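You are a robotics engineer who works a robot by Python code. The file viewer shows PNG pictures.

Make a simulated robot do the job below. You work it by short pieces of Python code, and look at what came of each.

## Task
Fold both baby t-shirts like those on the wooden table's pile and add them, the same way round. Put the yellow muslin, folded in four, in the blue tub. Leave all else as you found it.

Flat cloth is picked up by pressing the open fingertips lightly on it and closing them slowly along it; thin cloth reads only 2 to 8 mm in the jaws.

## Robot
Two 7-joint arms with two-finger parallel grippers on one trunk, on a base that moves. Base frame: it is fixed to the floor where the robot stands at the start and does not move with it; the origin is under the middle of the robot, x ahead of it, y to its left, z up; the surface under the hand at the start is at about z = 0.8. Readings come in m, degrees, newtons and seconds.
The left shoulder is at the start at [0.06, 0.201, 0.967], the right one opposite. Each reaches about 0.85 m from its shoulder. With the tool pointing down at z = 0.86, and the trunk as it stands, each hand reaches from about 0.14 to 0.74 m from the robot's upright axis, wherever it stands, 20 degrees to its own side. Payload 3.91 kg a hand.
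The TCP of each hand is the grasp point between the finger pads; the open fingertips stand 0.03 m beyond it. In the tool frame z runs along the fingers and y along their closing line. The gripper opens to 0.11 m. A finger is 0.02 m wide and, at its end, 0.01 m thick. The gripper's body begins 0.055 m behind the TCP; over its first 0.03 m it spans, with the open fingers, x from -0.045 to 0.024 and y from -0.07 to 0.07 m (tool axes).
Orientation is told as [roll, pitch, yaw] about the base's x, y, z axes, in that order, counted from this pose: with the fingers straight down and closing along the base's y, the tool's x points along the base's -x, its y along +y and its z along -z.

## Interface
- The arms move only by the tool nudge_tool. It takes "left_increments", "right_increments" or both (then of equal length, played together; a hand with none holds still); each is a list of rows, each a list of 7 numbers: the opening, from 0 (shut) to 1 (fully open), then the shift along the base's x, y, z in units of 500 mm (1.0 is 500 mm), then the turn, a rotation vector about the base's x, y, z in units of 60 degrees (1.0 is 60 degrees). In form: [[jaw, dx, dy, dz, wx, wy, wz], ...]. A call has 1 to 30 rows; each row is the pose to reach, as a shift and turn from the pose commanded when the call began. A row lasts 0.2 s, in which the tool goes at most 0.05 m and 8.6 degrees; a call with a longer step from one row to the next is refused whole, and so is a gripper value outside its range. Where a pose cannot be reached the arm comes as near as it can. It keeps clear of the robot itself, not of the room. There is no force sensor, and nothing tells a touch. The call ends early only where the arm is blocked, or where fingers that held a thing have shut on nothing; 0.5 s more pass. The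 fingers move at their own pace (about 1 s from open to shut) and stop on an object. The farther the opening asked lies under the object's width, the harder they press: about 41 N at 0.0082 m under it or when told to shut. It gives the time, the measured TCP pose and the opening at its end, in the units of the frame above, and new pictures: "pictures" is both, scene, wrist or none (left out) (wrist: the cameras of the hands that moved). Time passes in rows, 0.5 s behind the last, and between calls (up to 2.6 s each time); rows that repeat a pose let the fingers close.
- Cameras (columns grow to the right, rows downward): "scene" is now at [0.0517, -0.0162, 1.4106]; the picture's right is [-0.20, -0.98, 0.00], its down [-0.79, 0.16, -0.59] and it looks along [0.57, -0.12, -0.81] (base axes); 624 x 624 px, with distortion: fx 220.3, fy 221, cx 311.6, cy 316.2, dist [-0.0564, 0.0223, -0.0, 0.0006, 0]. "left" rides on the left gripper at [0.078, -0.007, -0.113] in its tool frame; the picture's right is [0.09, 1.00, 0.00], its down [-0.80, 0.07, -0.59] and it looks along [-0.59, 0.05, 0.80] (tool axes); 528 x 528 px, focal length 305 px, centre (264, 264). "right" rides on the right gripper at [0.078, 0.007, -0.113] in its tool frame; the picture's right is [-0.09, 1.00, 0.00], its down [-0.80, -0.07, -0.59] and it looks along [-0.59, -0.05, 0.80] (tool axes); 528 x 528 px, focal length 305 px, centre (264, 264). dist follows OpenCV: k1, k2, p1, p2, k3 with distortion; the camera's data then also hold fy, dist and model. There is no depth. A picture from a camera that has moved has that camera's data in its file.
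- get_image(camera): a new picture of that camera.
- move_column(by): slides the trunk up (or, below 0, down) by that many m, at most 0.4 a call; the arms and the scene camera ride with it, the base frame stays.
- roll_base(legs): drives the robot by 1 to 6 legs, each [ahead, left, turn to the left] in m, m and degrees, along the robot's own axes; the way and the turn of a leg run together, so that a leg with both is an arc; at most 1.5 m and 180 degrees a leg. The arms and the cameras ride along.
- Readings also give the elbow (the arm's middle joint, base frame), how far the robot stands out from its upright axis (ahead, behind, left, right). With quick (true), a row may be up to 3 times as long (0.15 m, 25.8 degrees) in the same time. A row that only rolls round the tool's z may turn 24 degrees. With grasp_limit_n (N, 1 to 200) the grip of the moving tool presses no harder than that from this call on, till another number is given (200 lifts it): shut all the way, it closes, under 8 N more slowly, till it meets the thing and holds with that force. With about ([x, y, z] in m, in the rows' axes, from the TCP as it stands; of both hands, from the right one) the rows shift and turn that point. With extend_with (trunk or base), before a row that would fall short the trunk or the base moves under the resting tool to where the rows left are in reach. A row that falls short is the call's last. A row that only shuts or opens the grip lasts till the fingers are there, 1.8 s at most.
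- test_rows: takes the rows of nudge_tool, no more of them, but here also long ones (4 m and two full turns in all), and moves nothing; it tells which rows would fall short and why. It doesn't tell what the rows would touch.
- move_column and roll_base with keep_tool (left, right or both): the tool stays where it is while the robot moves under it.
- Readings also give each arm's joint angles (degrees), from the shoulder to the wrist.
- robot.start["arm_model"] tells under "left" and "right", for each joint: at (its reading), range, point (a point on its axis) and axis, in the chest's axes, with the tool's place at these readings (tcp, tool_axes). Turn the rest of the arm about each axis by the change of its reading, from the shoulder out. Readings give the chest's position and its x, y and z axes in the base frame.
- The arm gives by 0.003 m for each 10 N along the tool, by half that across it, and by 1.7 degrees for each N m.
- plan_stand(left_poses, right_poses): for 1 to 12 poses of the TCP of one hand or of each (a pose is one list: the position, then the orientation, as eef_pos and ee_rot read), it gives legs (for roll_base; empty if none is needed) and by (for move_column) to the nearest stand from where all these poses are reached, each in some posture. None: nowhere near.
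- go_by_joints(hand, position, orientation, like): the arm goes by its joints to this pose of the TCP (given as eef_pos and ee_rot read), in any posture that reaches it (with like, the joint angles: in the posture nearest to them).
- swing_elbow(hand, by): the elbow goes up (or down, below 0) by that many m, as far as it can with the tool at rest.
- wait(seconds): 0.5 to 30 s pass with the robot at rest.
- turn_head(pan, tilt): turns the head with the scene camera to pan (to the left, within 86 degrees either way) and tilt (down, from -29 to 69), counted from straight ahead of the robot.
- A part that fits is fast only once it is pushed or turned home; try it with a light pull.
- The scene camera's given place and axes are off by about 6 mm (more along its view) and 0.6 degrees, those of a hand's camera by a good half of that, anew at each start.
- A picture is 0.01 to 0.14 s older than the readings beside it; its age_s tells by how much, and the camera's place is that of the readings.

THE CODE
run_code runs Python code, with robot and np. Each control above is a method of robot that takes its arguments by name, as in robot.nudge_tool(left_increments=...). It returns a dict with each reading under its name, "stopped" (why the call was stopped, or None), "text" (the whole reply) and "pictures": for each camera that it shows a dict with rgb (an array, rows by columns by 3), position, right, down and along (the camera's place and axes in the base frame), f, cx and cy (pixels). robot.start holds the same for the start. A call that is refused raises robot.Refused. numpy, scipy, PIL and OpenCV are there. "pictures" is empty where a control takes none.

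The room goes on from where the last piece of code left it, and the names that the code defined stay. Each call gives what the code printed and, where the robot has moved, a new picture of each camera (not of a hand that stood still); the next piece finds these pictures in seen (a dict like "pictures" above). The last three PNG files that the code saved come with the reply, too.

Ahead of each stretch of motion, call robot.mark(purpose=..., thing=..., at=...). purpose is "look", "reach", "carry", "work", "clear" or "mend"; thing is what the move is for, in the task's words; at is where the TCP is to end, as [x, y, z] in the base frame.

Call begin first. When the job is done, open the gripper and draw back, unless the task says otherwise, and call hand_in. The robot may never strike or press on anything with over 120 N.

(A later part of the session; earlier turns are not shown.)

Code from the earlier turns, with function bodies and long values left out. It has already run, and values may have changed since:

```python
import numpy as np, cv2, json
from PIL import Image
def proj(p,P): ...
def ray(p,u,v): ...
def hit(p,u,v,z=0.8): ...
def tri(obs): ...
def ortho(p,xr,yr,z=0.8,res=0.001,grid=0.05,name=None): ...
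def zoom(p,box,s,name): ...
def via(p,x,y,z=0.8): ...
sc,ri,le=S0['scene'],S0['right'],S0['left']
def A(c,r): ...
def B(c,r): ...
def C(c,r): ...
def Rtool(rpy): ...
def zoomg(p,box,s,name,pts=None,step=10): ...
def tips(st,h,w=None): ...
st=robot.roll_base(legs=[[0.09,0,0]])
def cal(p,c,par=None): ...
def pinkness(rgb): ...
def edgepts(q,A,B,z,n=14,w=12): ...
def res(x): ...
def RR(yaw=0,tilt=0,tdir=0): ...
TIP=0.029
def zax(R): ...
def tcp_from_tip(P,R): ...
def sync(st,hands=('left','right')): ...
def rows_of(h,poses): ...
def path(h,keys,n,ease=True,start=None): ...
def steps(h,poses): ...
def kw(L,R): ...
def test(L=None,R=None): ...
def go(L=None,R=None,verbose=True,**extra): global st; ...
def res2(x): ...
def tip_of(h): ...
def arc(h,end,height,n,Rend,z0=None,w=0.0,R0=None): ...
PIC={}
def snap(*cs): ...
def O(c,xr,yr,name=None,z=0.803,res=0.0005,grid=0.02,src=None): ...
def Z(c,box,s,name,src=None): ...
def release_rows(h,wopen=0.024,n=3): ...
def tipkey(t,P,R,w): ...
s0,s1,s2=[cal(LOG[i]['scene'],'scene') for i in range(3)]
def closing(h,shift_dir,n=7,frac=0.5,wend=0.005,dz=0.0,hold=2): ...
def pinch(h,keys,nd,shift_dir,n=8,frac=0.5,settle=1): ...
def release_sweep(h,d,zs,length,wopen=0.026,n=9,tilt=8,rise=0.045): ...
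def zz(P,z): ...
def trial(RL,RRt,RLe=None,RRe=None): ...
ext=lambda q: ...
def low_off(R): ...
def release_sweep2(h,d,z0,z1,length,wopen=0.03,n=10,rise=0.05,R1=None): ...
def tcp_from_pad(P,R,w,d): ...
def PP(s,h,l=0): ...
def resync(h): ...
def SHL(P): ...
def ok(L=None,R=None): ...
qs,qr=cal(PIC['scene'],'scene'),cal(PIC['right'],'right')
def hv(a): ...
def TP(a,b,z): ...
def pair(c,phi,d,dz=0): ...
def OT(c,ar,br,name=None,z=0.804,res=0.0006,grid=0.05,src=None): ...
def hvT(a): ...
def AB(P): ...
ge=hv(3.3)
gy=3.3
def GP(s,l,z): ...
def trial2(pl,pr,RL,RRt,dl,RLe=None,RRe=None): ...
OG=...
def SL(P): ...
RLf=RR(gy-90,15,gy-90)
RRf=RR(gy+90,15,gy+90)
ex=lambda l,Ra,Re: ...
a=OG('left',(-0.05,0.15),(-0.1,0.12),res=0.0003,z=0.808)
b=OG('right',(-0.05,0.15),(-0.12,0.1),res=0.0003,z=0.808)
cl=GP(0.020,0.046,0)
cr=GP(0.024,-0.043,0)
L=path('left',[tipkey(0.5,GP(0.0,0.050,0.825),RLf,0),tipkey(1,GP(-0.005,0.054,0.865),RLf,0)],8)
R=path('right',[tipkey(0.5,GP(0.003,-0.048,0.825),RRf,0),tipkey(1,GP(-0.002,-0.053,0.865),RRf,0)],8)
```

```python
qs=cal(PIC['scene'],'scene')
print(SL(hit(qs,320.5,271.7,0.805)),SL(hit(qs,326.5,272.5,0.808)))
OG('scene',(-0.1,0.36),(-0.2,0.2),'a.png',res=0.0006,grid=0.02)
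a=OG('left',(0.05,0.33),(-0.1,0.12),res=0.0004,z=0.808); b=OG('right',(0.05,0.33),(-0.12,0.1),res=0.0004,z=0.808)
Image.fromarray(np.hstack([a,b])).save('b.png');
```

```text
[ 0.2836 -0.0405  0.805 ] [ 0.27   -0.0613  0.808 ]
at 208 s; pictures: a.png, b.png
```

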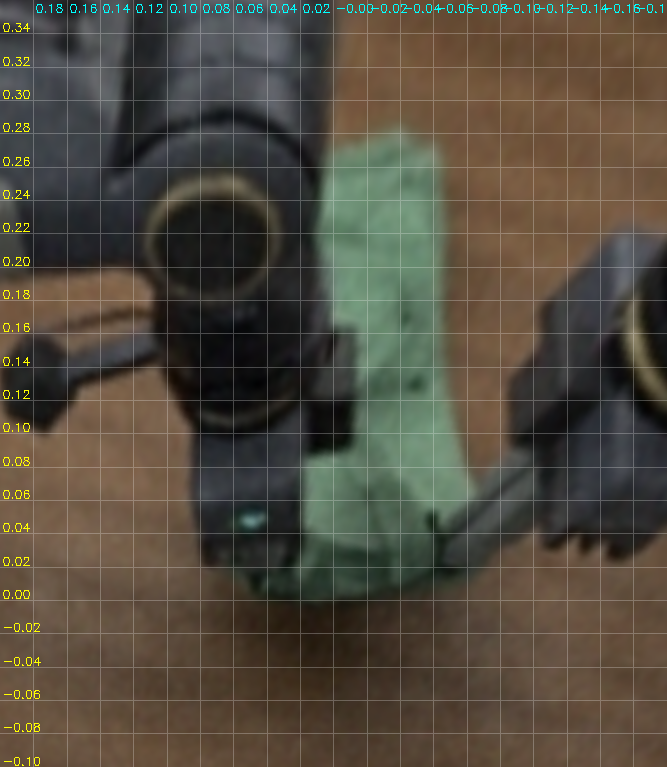

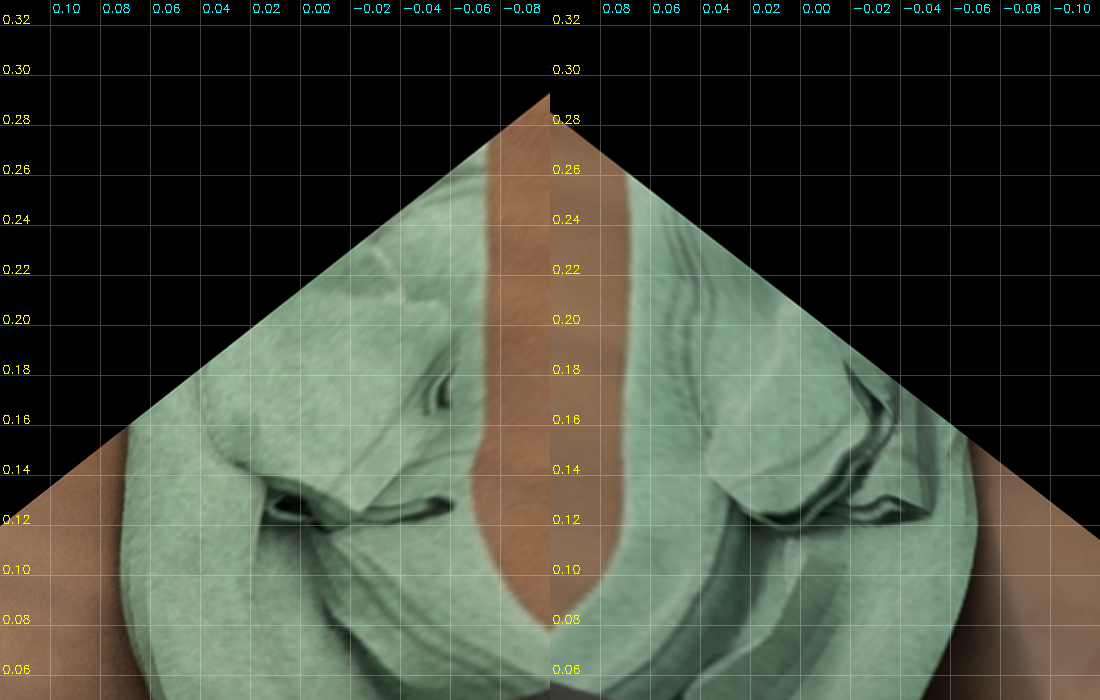

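```python
k=[(0.22,0.045,0.895,0.054,2),(0.48,0.11,0.902,0.054,4),(0.76,0.18,0.875,0.052,7),(1.0,0.227,0.830,0.050,9)]
L=path('left',[tipkey(t,GP(s,l+0.001,z),RR(0,tl,gy)*RLf,0) for t,s,z,l,tl in k],14)
R=path('right',[tipkey(t,GP(s+0.002,-l+0.001,z),RR(0,tl,gy)*RRf,0) for t,s,z,l,tl in k],14)
if ok(L,R):
    robot.mark(purpose="work",thing="green baby t-shirt",at=list(map(float,R[-1][0])))
    go(L,R); snap(); Z('left',(20,80,420,320),3,'a.png'); Z('right',(120,80,520,320),3,'c.png'); OG('scene',(0.0,0.36),(-0.2,0.2),'b.png',res=0.0006,grid=0.02,z=0.815)
```

```text
left pos [0.6989, -0.1008, 0.8579] err mm [-1.  -0.2  0.2] rot [9.0, -15.1, -89.3] w 0.0036 q [-1.6, 83.0, 75.3, 55.7, -86.5, 80.9, -32.7]
right pos [0.7074, -0.2156, 0.8584] err mm [-1.1 -0.3  0.7] rot [-9.3, -14.7, 95.9] w 0.0023 q [-7.1, 47.0, -19.4, 68.7, 12.2, 58.1, -107.3]
at 211 s; pictures: scene, right, left, a.png, c.png, b.png
```

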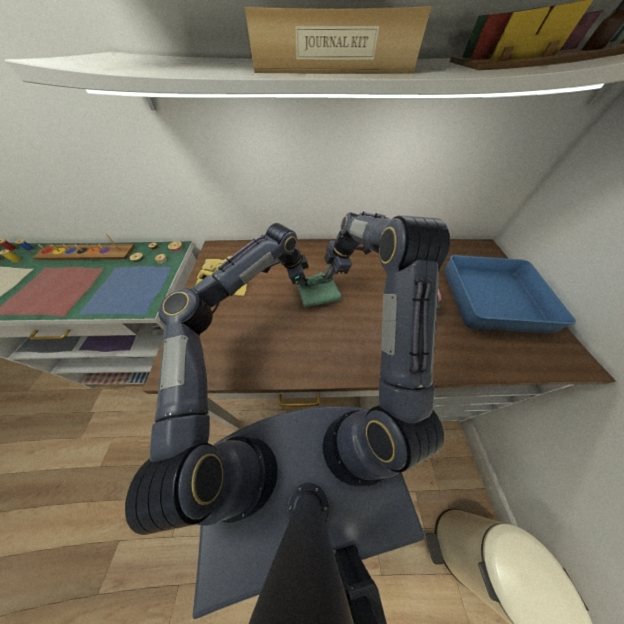

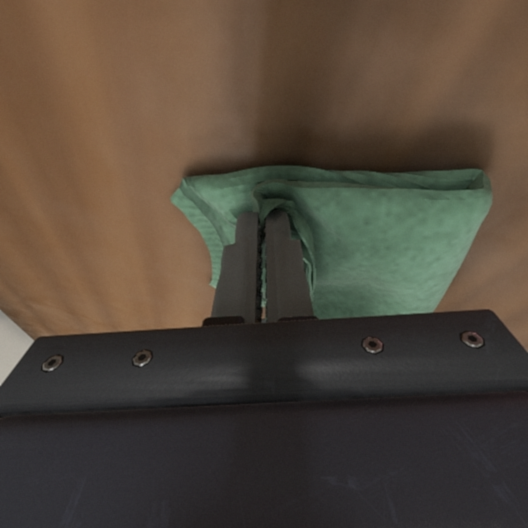

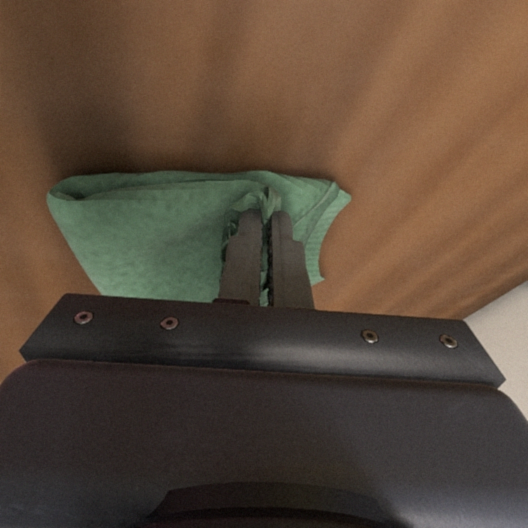

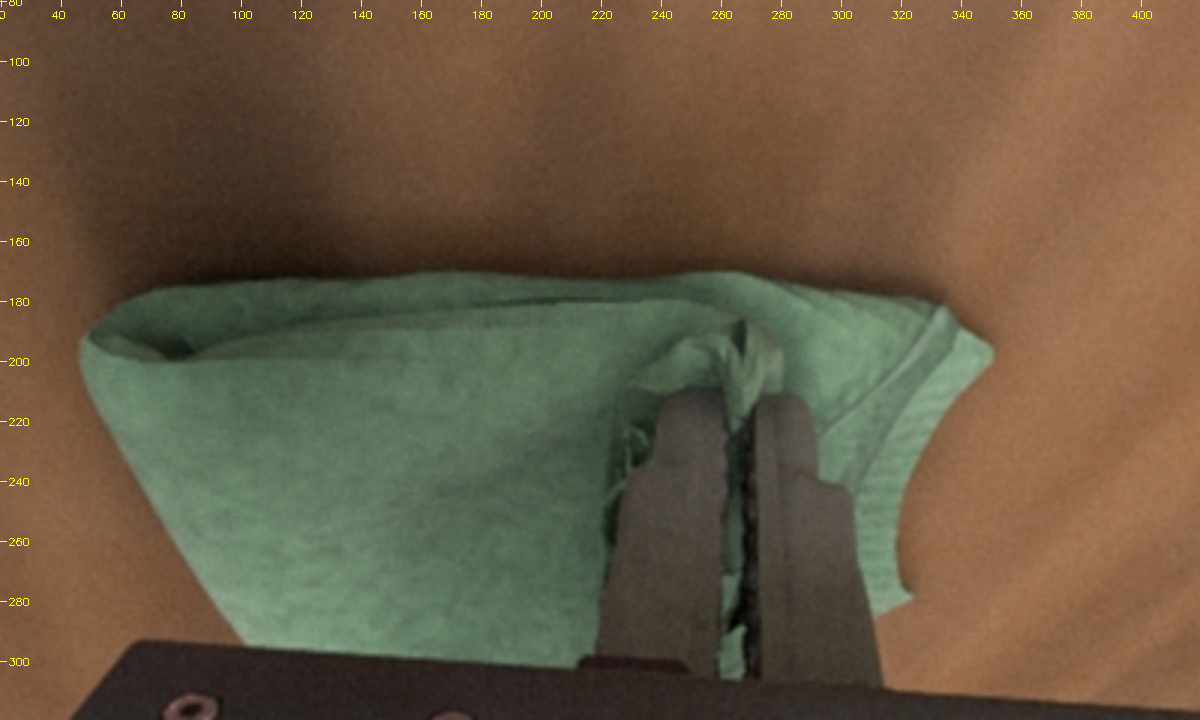

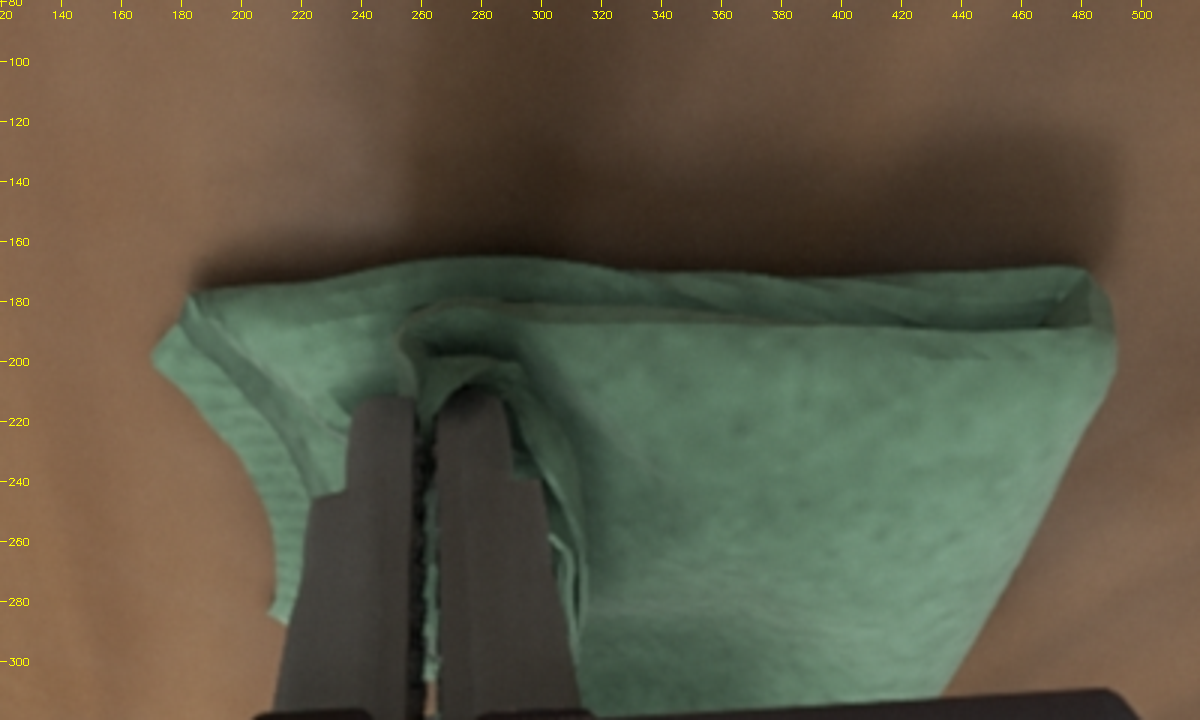

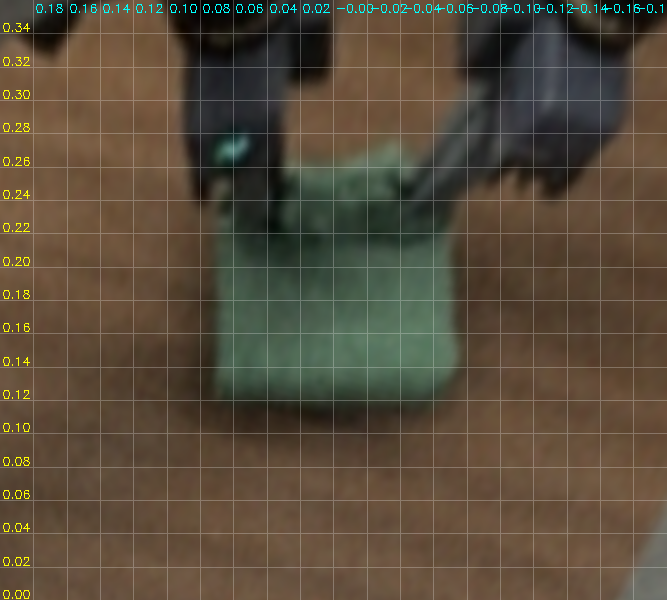

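```python
L=release_sweep2('left',ge,0.8215,0.818,0.054,wopen=0.028,n=10,rise=0.045,R1=RR(0,17,gy)*RLf)
R=release_sweep2('right',ge,0.8225,0.819,0.054,wopen=0.028,n=10,rise=0.045,R1=RR(0,17,gy)*RRf)
L+=path('left',[tipkey(1,GP(0.20,0.06,0.89),RR(0,10,gy)*RLf,0.04)],5,start=L[-1])
R+=path('right',[tipkey(1,GP(0.20,-0.06,0.89),RR(0,10,gy)*RRf,0.04)],5,start=R[-1])
if ok(L,R):
    robot.mark(purpose="clear",thing="green baby t-shirt",at=list(map(float,R[-1][0])))
    go(L,R); snap(); Z('left',(60,60,460,320),3,'a.png'); Z('right',(80,60,480,320),3,'c.png'); OG('scene',(0.0,0.36),(-0.2,0.2),'b.png',res=0.0006,grid=0.02,z=0.82)
```

```text
left pos [0.6714, -0.0927, 0.9185] err mm [-0.6  0.5  0.9] rot [10.2, -15.0, -89.2] w 0.041 q [-0.7, 76.9, 78.4, 62.4, -84.7, 85.6, -27.7]
right pos [0.6784, -0.2283, 0.9182] err mm [-1.3 -0.4  0.6] rot [-10.4, -15.0, 96.3] w 0.0412 q [-9.0, 37.6, -20.1, 73.7, 10.3, 61.5, -106.9]
at 216 s; pictures: scene, right, left, a.png, c.png, b.png
```

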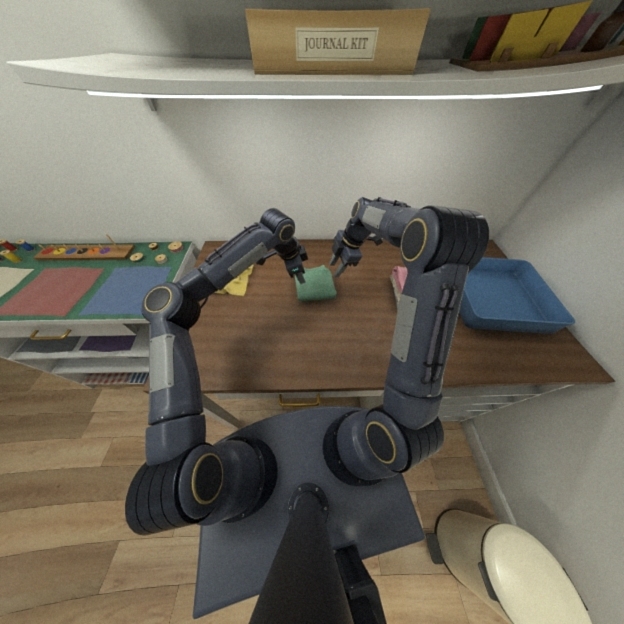

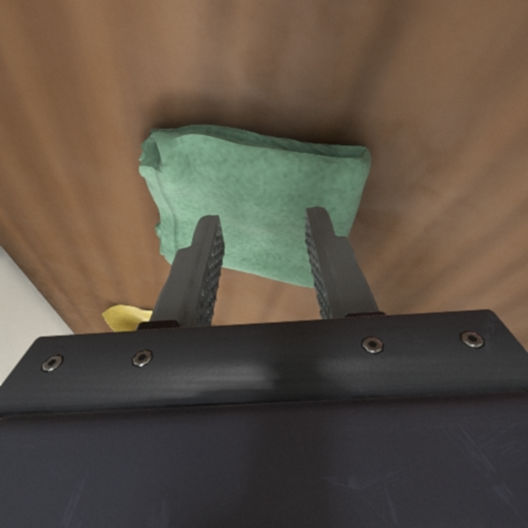

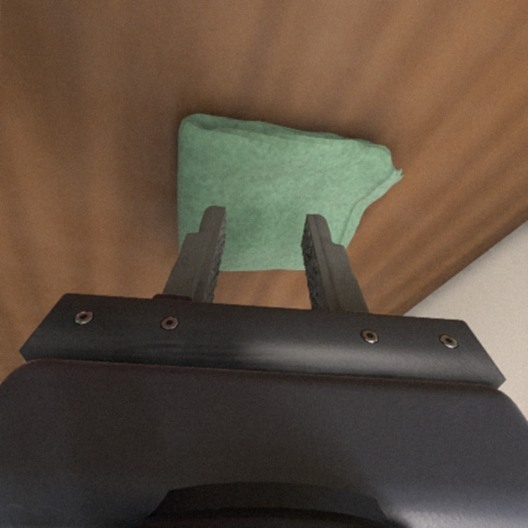

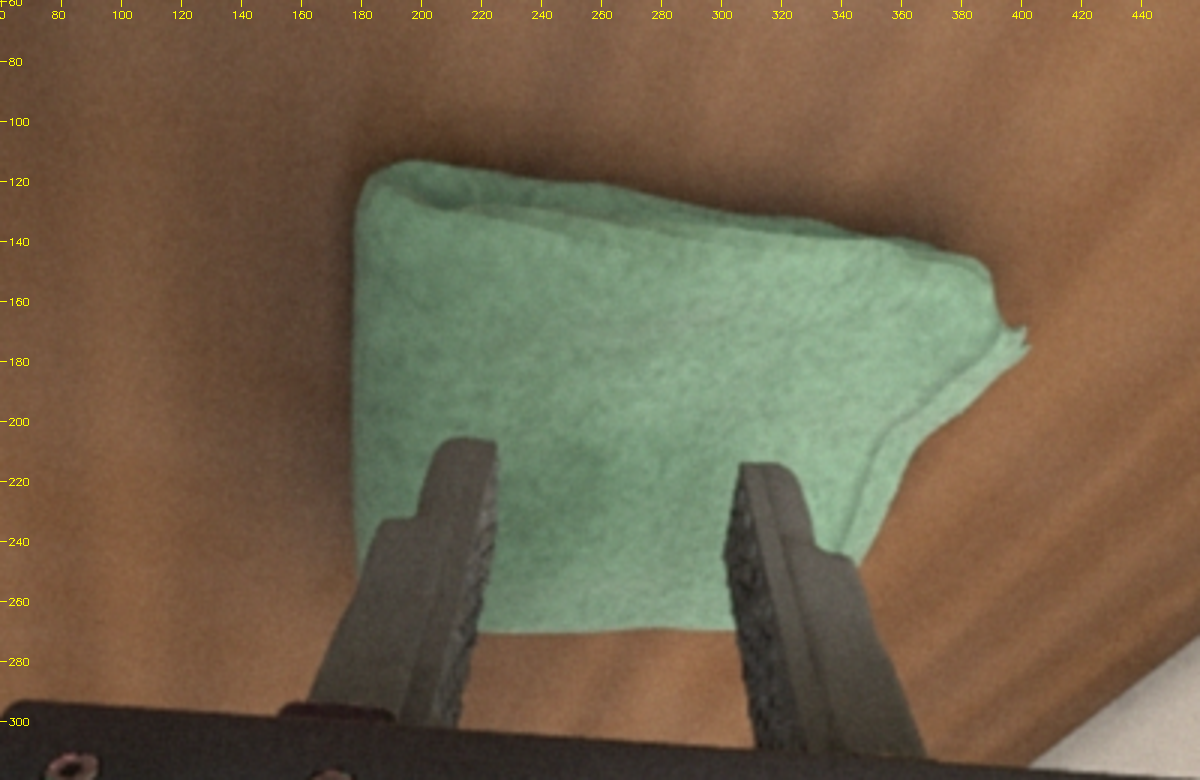

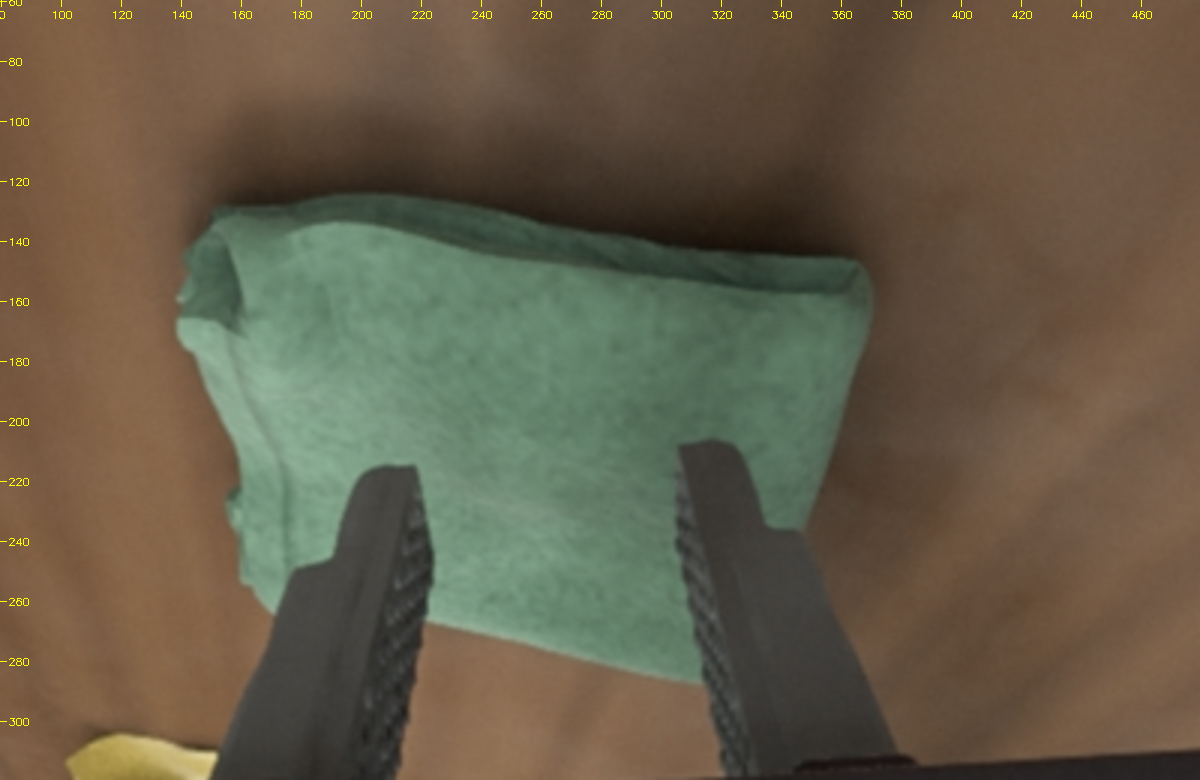

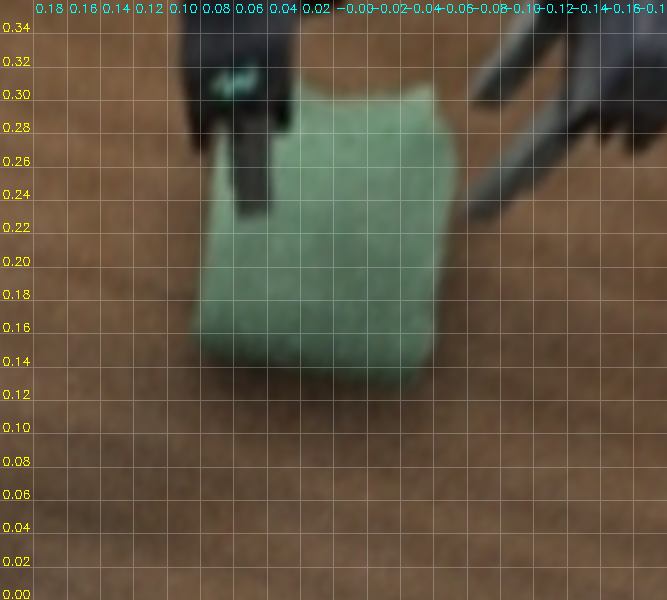

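```python
import inspect
snap('scene','left','right')
from PIL import Image
for c in ['scene','left','right']:
    Image.fromarray(PIC[c]['rgb']).resize((1056,1056),Image.LANCZOS).save(f'{c}_big.png')
```

```text
at 216 s; pictures: scene_big.png, left_big.png, right_big.png
```

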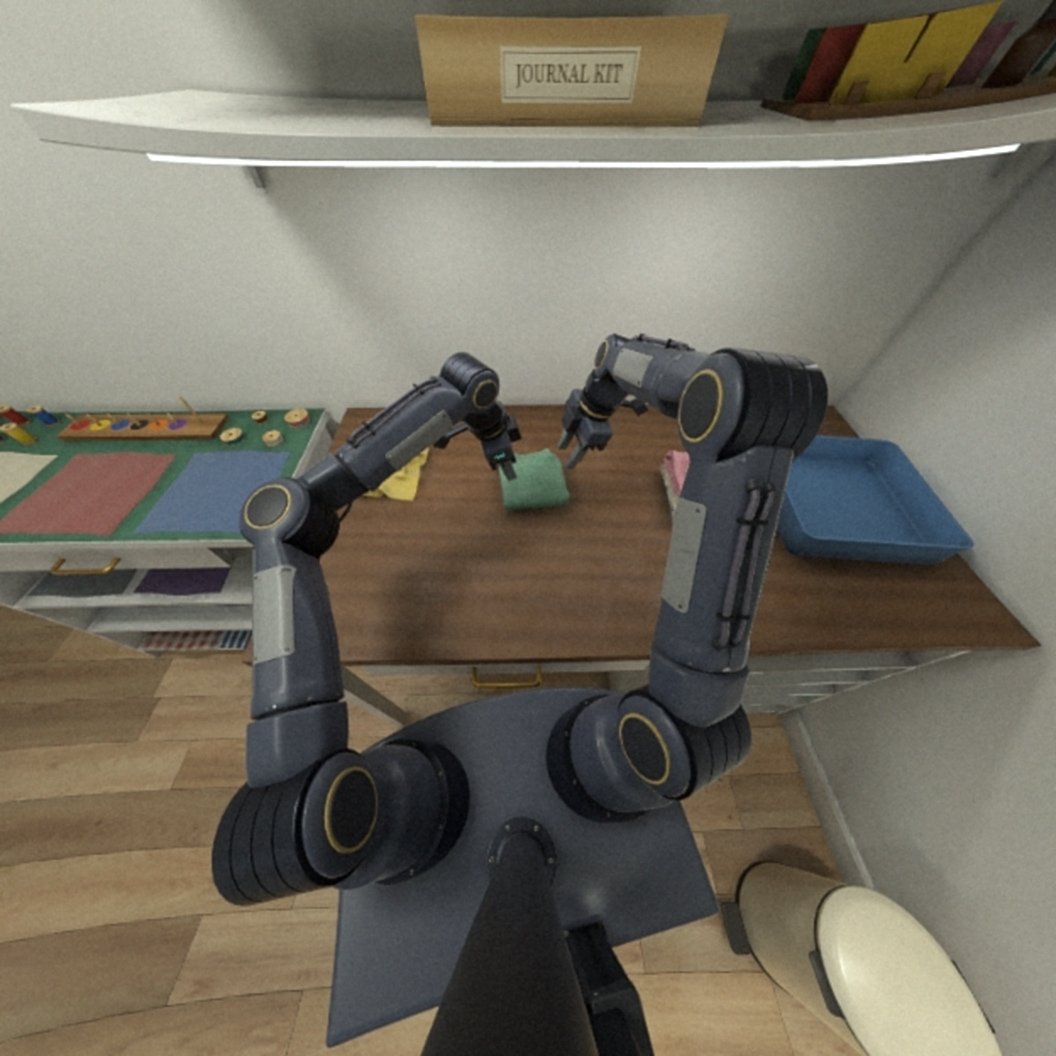

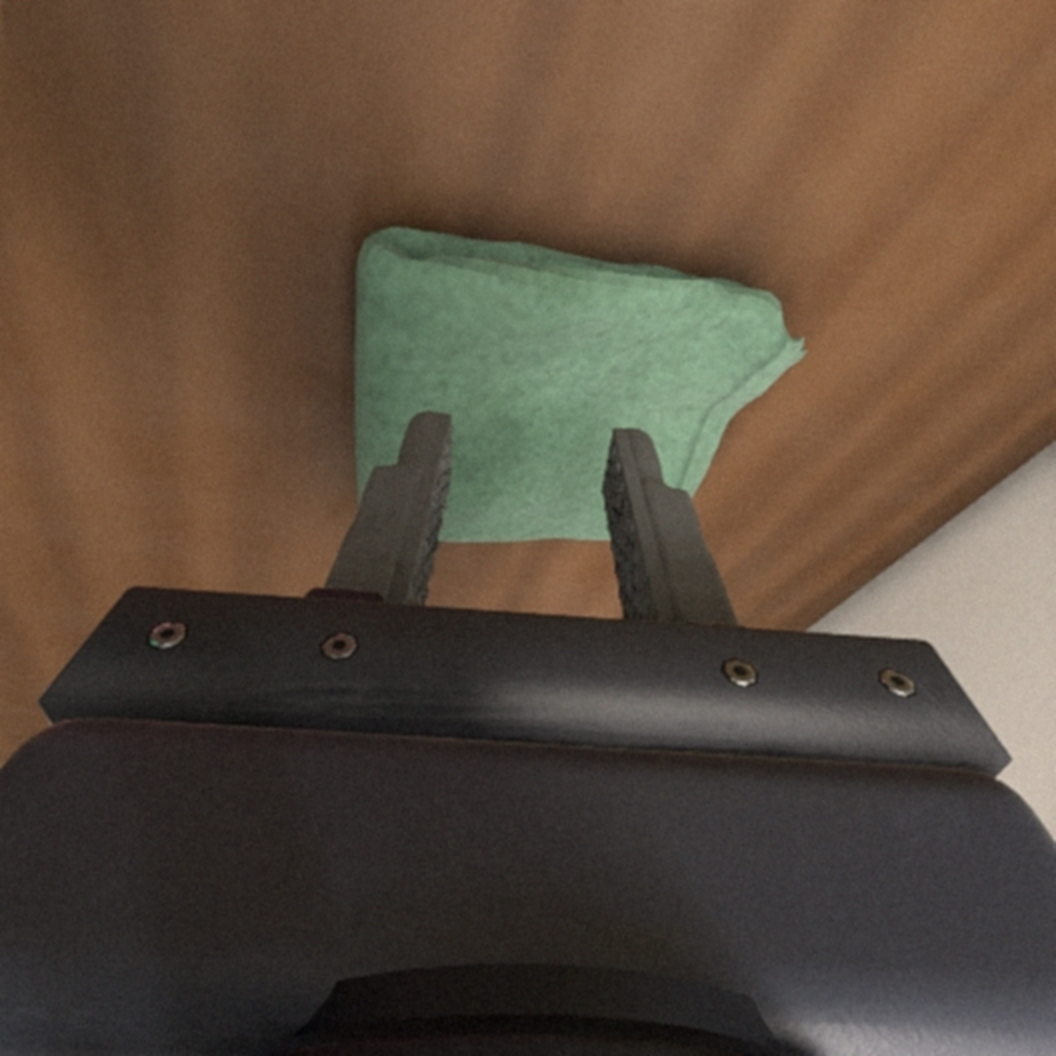

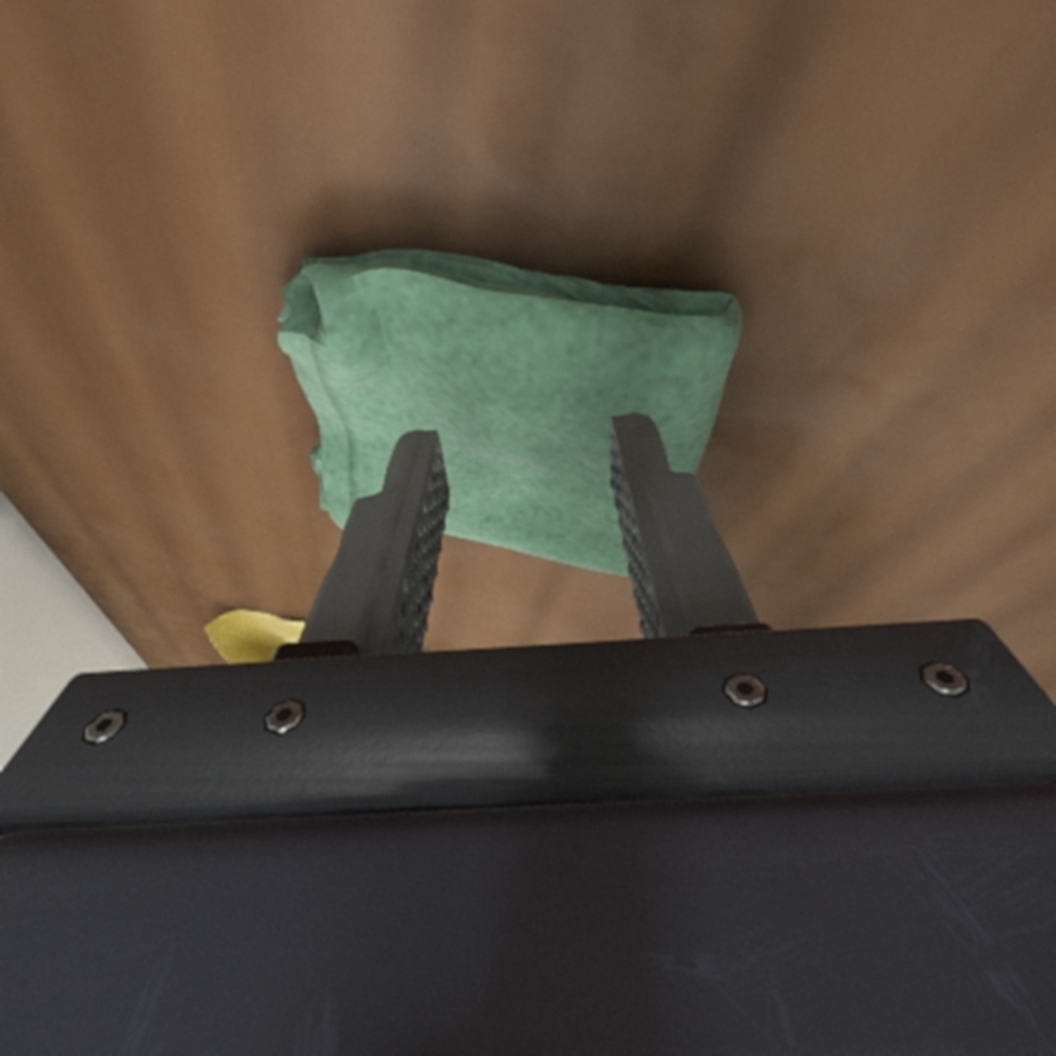

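```python
print(st['text'][:2500])
S=cal(PIC['scene'],'scene'); Lc=cal(PIC['left'],'left'); Rc=cal(PIC['right'],'right')
Z('scene',(160,380,480,624),3.4,'a.png')
Z('scene',(400,330,624,624),3.4,'b.png')
OG('scene',(0.08,0.36),(-0.12,0.16),name='c.png',z=0.815)
```

```text
time: 215.9
left_eef_pos: [0.6714, -0.0927, 0.9185]
left_ee_rot: [10.2, -15.0, -89.2]
left_gripper_width: 0.041
left_joint angles: [-0.7, 76.9, 78.4, 62.4, -84.7, 85.6, -27.7]
left_elbow: [0.482, 0.223, 1.041]
right_eef_pos: [0.6784, -0.2283, 0.9182]
right_ee_rot: [-10.4, -15.0, 96.3]
right_gripper_width: 0.0412
right_joint angles: [-9.0, 37.6, -20.1, 73.7, 10.3, 61.5, -106.9]
right_elbow: [0.355, -0.263, 1.231]
left joints allow a turn about the tool's z of: [140.0, -200.0]
right joints allow a turn about the tool's z of: [310.0, -80.0]
trunk travel left (down, up): [-0.411, 0.179]
robot x, y, heading: [0.0902, -0.0009, -0.0]
stands out: [0.64, 0.29, 0.3, 0.36]
chest position: [0.0947, -0.0006, 0.9677]
chest axes: [[1.0, -0.0019, -0.0026], [0.0019, 1.0, 0.0005], [0.0026, -0.0005, 1.0]]
head pan, tilt: [-11.6, 54.0]
at 216 s; pictures: a.png, b.png, c.png
```

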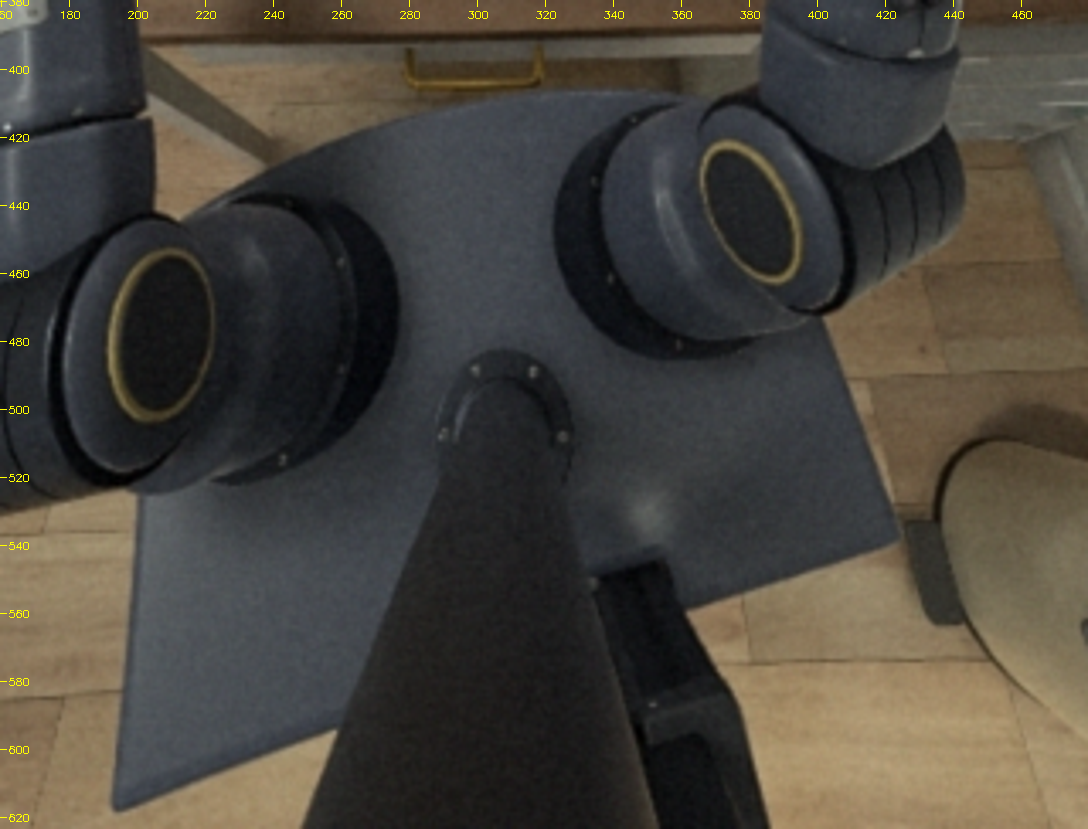

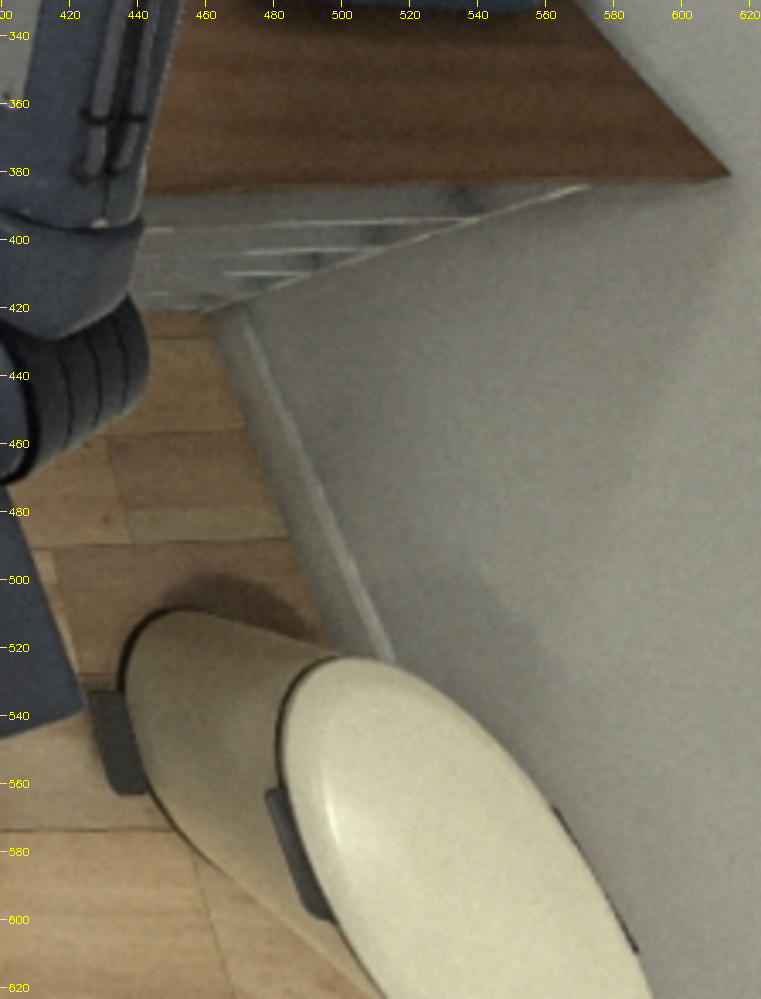

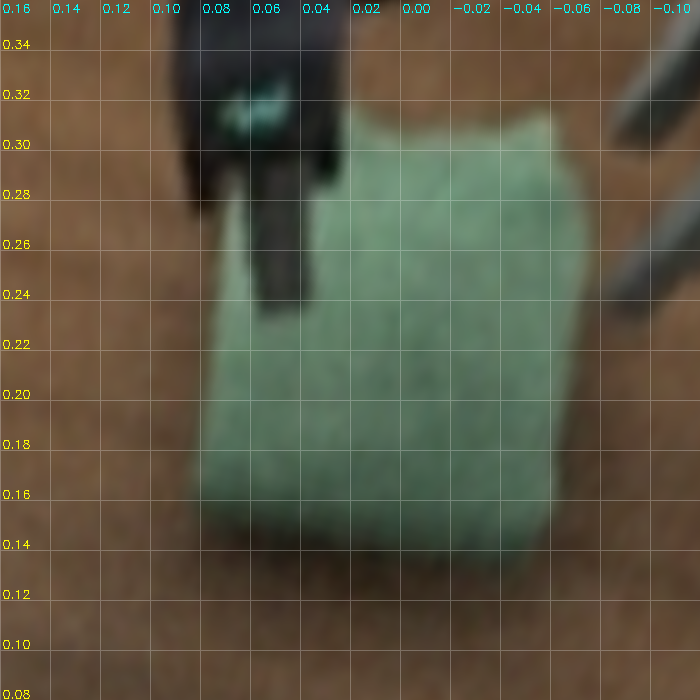

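```python
for n,(u,v,z) in dict(dr_l=(360,412,0),dr_r=(460,421,0),bin1=(435,530,0),bin2=(455,508,0),ped1=(426,533,0.04),ped2=(432,562,0.04),lid=(481,550,0.6),lid2=(500,523,0.6),ch1=(193,617,0.92),ch2=(424,537,0.92),chf=(320,406,0.92),skirt=(497,520,0)).items():
    P=hit(S,u,v,z); print(n,np.round(P,3),AB(P))
am=robot.start['arm_model']; print({k:(v if k!='joints' else None) for k,v in am['left'].items()} if isinstance(am['left'],dict) else am['left'])
print([ (j['range']) for j in am['left']['joints']] if 'joints' in am['left'] else '')
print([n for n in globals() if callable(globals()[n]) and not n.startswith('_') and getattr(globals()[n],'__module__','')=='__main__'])
print(robot.start['text'][:1500])
```

```text
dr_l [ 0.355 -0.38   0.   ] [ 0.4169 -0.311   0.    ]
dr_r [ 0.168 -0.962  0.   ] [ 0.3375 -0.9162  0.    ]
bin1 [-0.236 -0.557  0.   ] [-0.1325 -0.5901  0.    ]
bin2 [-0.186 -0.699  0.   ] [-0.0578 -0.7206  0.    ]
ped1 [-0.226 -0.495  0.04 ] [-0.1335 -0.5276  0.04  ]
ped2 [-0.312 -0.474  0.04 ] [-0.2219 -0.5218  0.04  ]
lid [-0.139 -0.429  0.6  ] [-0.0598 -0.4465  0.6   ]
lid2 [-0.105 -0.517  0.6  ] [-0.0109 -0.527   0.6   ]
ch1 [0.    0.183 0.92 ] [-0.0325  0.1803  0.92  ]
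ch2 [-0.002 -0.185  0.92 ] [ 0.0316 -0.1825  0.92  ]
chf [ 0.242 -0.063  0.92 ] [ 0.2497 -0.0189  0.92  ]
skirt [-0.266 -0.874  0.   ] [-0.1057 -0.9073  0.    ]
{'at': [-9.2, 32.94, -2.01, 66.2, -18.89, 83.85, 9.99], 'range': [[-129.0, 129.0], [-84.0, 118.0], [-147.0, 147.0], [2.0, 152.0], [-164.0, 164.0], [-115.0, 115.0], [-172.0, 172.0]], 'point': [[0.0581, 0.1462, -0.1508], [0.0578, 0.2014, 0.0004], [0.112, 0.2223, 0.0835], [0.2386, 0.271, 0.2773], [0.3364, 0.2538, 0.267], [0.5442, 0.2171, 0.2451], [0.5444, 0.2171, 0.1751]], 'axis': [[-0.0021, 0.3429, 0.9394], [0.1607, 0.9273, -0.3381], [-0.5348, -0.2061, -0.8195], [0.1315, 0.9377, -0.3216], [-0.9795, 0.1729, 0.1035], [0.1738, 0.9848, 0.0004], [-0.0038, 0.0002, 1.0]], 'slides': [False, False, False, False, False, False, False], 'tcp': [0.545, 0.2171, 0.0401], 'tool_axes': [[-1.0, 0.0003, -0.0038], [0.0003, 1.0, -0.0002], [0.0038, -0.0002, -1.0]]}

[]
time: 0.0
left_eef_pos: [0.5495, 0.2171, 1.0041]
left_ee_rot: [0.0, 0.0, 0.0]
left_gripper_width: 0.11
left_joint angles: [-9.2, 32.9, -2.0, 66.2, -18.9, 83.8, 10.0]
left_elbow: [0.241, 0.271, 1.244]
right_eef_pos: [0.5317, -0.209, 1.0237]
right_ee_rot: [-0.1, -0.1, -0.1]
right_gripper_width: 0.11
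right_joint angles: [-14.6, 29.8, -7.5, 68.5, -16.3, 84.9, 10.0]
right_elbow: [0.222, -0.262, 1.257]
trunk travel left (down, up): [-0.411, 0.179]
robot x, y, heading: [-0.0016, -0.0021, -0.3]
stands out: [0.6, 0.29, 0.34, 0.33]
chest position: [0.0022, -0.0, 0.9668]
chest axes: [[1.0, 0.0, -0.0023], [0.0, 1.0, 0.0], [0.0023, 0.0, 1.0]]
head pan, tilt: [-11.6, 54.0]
at 216 s; pictures: none, as the robot has not moved
```

```python
import os,glob,time
fs=sorted(glob.glob('*.png'),key=os.path.getmtime); print(os.getcwd()); print(fs)
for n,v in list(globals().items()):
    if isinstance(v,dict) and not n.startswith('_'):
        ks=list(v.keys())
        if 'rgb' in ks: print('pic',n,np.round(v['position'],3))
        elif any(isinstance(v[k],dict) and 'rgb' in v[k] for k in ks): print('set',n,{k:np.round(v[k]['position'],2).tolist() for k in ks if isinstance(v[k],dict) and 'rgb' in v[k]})
zoomg(robot.start['pictures']['scene'],(280,300,624,520),3.2,'a.png',step=20)
```

```text
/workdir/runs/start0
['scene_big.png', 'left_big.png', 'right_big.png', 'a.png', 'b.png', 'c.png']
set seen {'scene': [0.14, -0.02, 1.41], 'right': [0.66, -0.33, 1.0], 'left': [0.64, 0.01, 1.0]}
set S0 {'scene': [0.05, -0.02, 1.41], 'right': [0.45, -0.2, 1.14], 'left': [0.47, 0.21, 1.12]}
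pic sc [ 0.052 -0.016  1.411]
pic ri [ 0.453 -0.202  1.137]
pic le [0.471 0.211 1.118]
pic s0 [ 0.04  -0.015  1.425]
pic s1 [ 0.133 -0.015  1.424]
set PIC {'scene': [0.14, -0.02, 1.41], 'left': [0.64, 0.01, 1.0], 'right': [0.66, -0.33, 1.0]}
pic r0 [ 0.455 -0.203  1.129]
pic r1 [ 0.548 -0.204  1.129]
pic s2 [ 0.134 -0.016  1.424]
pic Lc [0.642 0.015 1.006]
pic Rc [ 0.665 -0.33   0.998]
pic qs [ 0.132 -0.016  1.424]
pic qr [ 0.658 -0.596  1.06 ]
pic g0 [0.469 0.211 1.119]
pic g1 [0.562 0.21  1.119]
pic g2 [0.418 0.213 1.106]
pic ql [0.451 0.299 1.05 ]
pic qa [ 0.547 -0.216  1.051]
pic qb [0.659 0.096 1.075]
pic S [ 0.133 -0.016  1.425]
at 216 s; pictures: a.png
```

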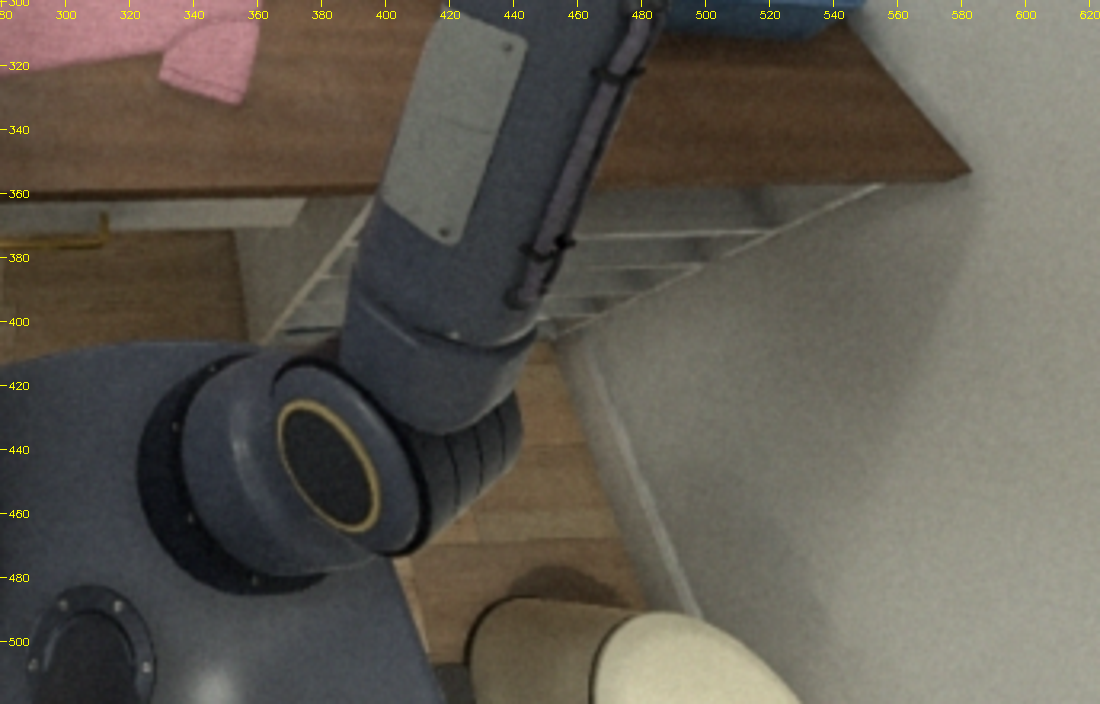

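```python
for nm,q,pts in (('start',s0,[(450,406,0),(359,412,0),(394,361,0.77),(556,357,0.77),(300,361,0.802),(583,352,0.802)]),('startraw',sc,[(450,406,0),(359,412,0),(394,361,0.77),(556,357,0.77),(583,352,0.802)]),('now',S,[(460,421,0),(573,384,0.77),(614,381,0.802)]),('nowraw',PIC['scene'],[(460,421,0),(573,384,0.77),(614,381,0.802)])):
    print(nm,[AB(hit(q,*p)).round(3).tolist() for p in pts])
print(tri([(s0,450,406),(S,460,421)]))
Image.fromarray(qr['rgb']).resize((1056,1056),Image.LANCZOS).save('a.png')
zoomg(qs,(340,220,480,340),7,'b.png',step=20)
```

```text
start [[0.338, -0.904, 0.0], [0.327, -0.321, 0.0], [0.323, -0.288, 0.77], [0.318, -0.844, 0.77], [0.318, 0.013, 0.802], [0.32, -0.901, 0.802]]
startraw [[0.367, -0.876, 0.0], [0.352, -0.302, 0.0], [0.337, -0.274, 0.77], [0.335, -0.812, 0.77], [0.336, -0.866, 0.802]]
now [[0.338, -0.916, 0.0], [0.318, -0.816, 0.77], [0.316, -0.898, 0.802]]
nowraw [[0.368, -0.889, 0.0], [0.337, -0.785, 0.77], [0.336, -0.862, 0.802]]
(array([ 0.1664, -0.9203,  0.0535]), [array([ 0.8, -0.4]), array([-0.8,  0.3])])
at 216 s; pictures: a.png, b.png
```

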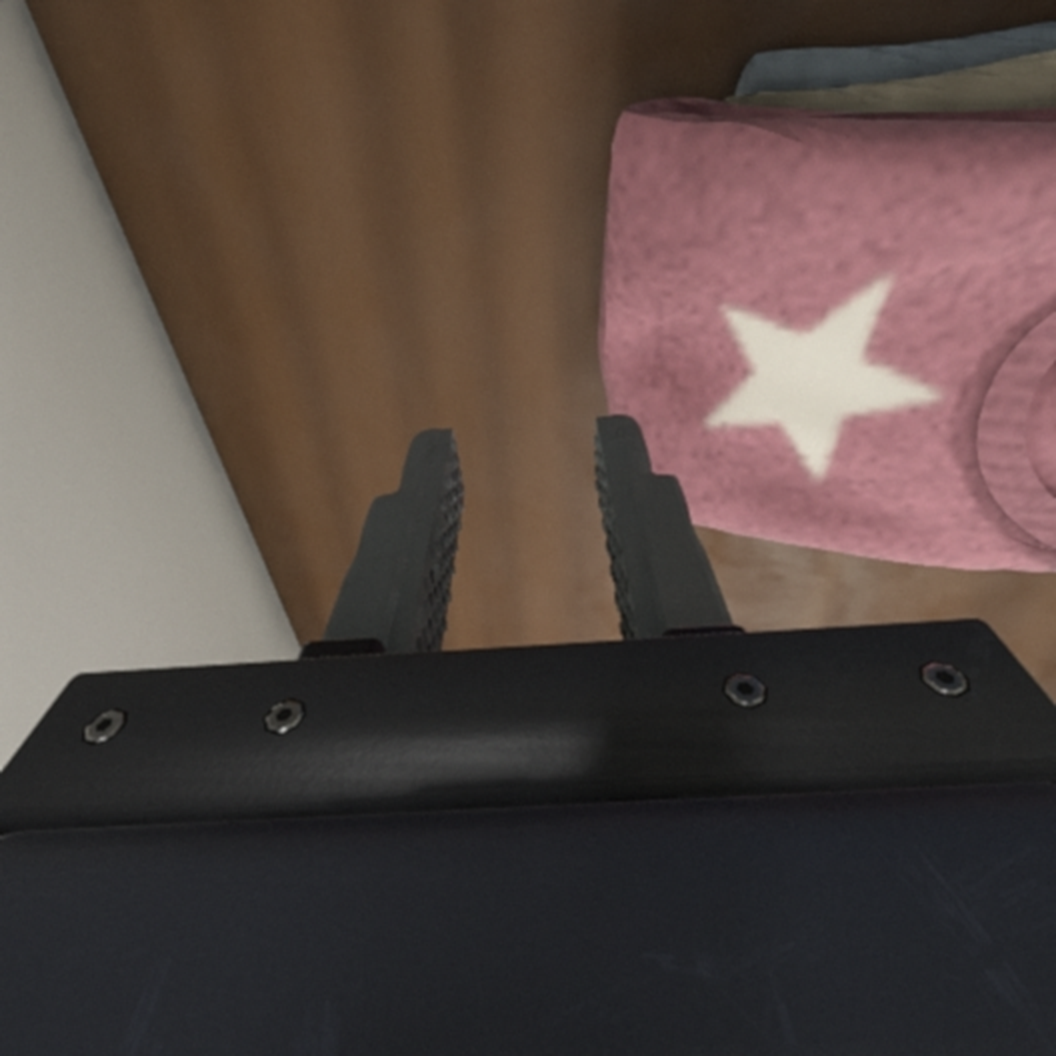

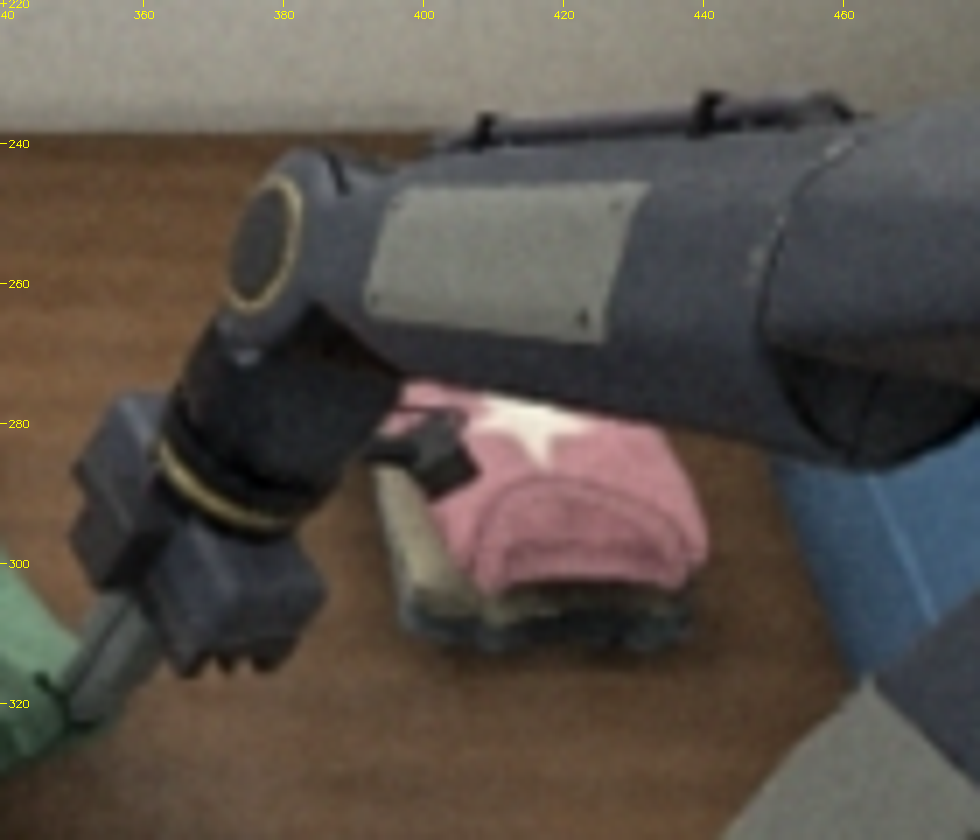

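```python
for z in (0.812,0.818):
    print('L',[SL(hit(Lc,u/2,v/2,z)).round(3).tolist() for u,v in[(360,250),(356,300),(355,400),(357,490)]])
    print('R',[SL(hit(Rc,u/2,v/2,z)).round(3).tolist() for u,v in[(741,305),(730,370),(712,430),(700,470)]])
OG('left',(0.10,0.34),(-0.10,0.12),name='a.png',z=0.818)
OG('right',(0.10,0.34),(-0.10,0.12),name='b.png',z=0.818)
Z('right',(290,110,400,260),7,'c.png')
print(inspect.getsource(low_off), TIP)
```

```text
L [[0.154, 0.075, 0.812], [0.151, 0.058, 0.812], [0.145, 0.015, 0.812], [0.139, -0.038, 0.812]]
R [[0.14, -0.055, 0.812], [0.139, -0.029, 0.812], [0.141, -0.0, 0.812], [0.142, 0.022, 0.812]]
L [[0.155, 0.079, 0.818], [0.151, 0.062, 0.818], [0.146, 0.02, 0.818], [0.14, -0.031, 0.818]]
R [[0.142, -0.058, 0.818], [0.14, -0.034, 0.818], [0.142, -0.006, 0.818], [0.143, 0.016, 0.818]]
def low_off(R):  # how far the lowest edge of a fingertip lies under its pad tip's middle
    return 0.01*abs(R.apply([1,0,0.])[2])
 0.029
at 216 s; pictures: a.png, b.png, c.png
```

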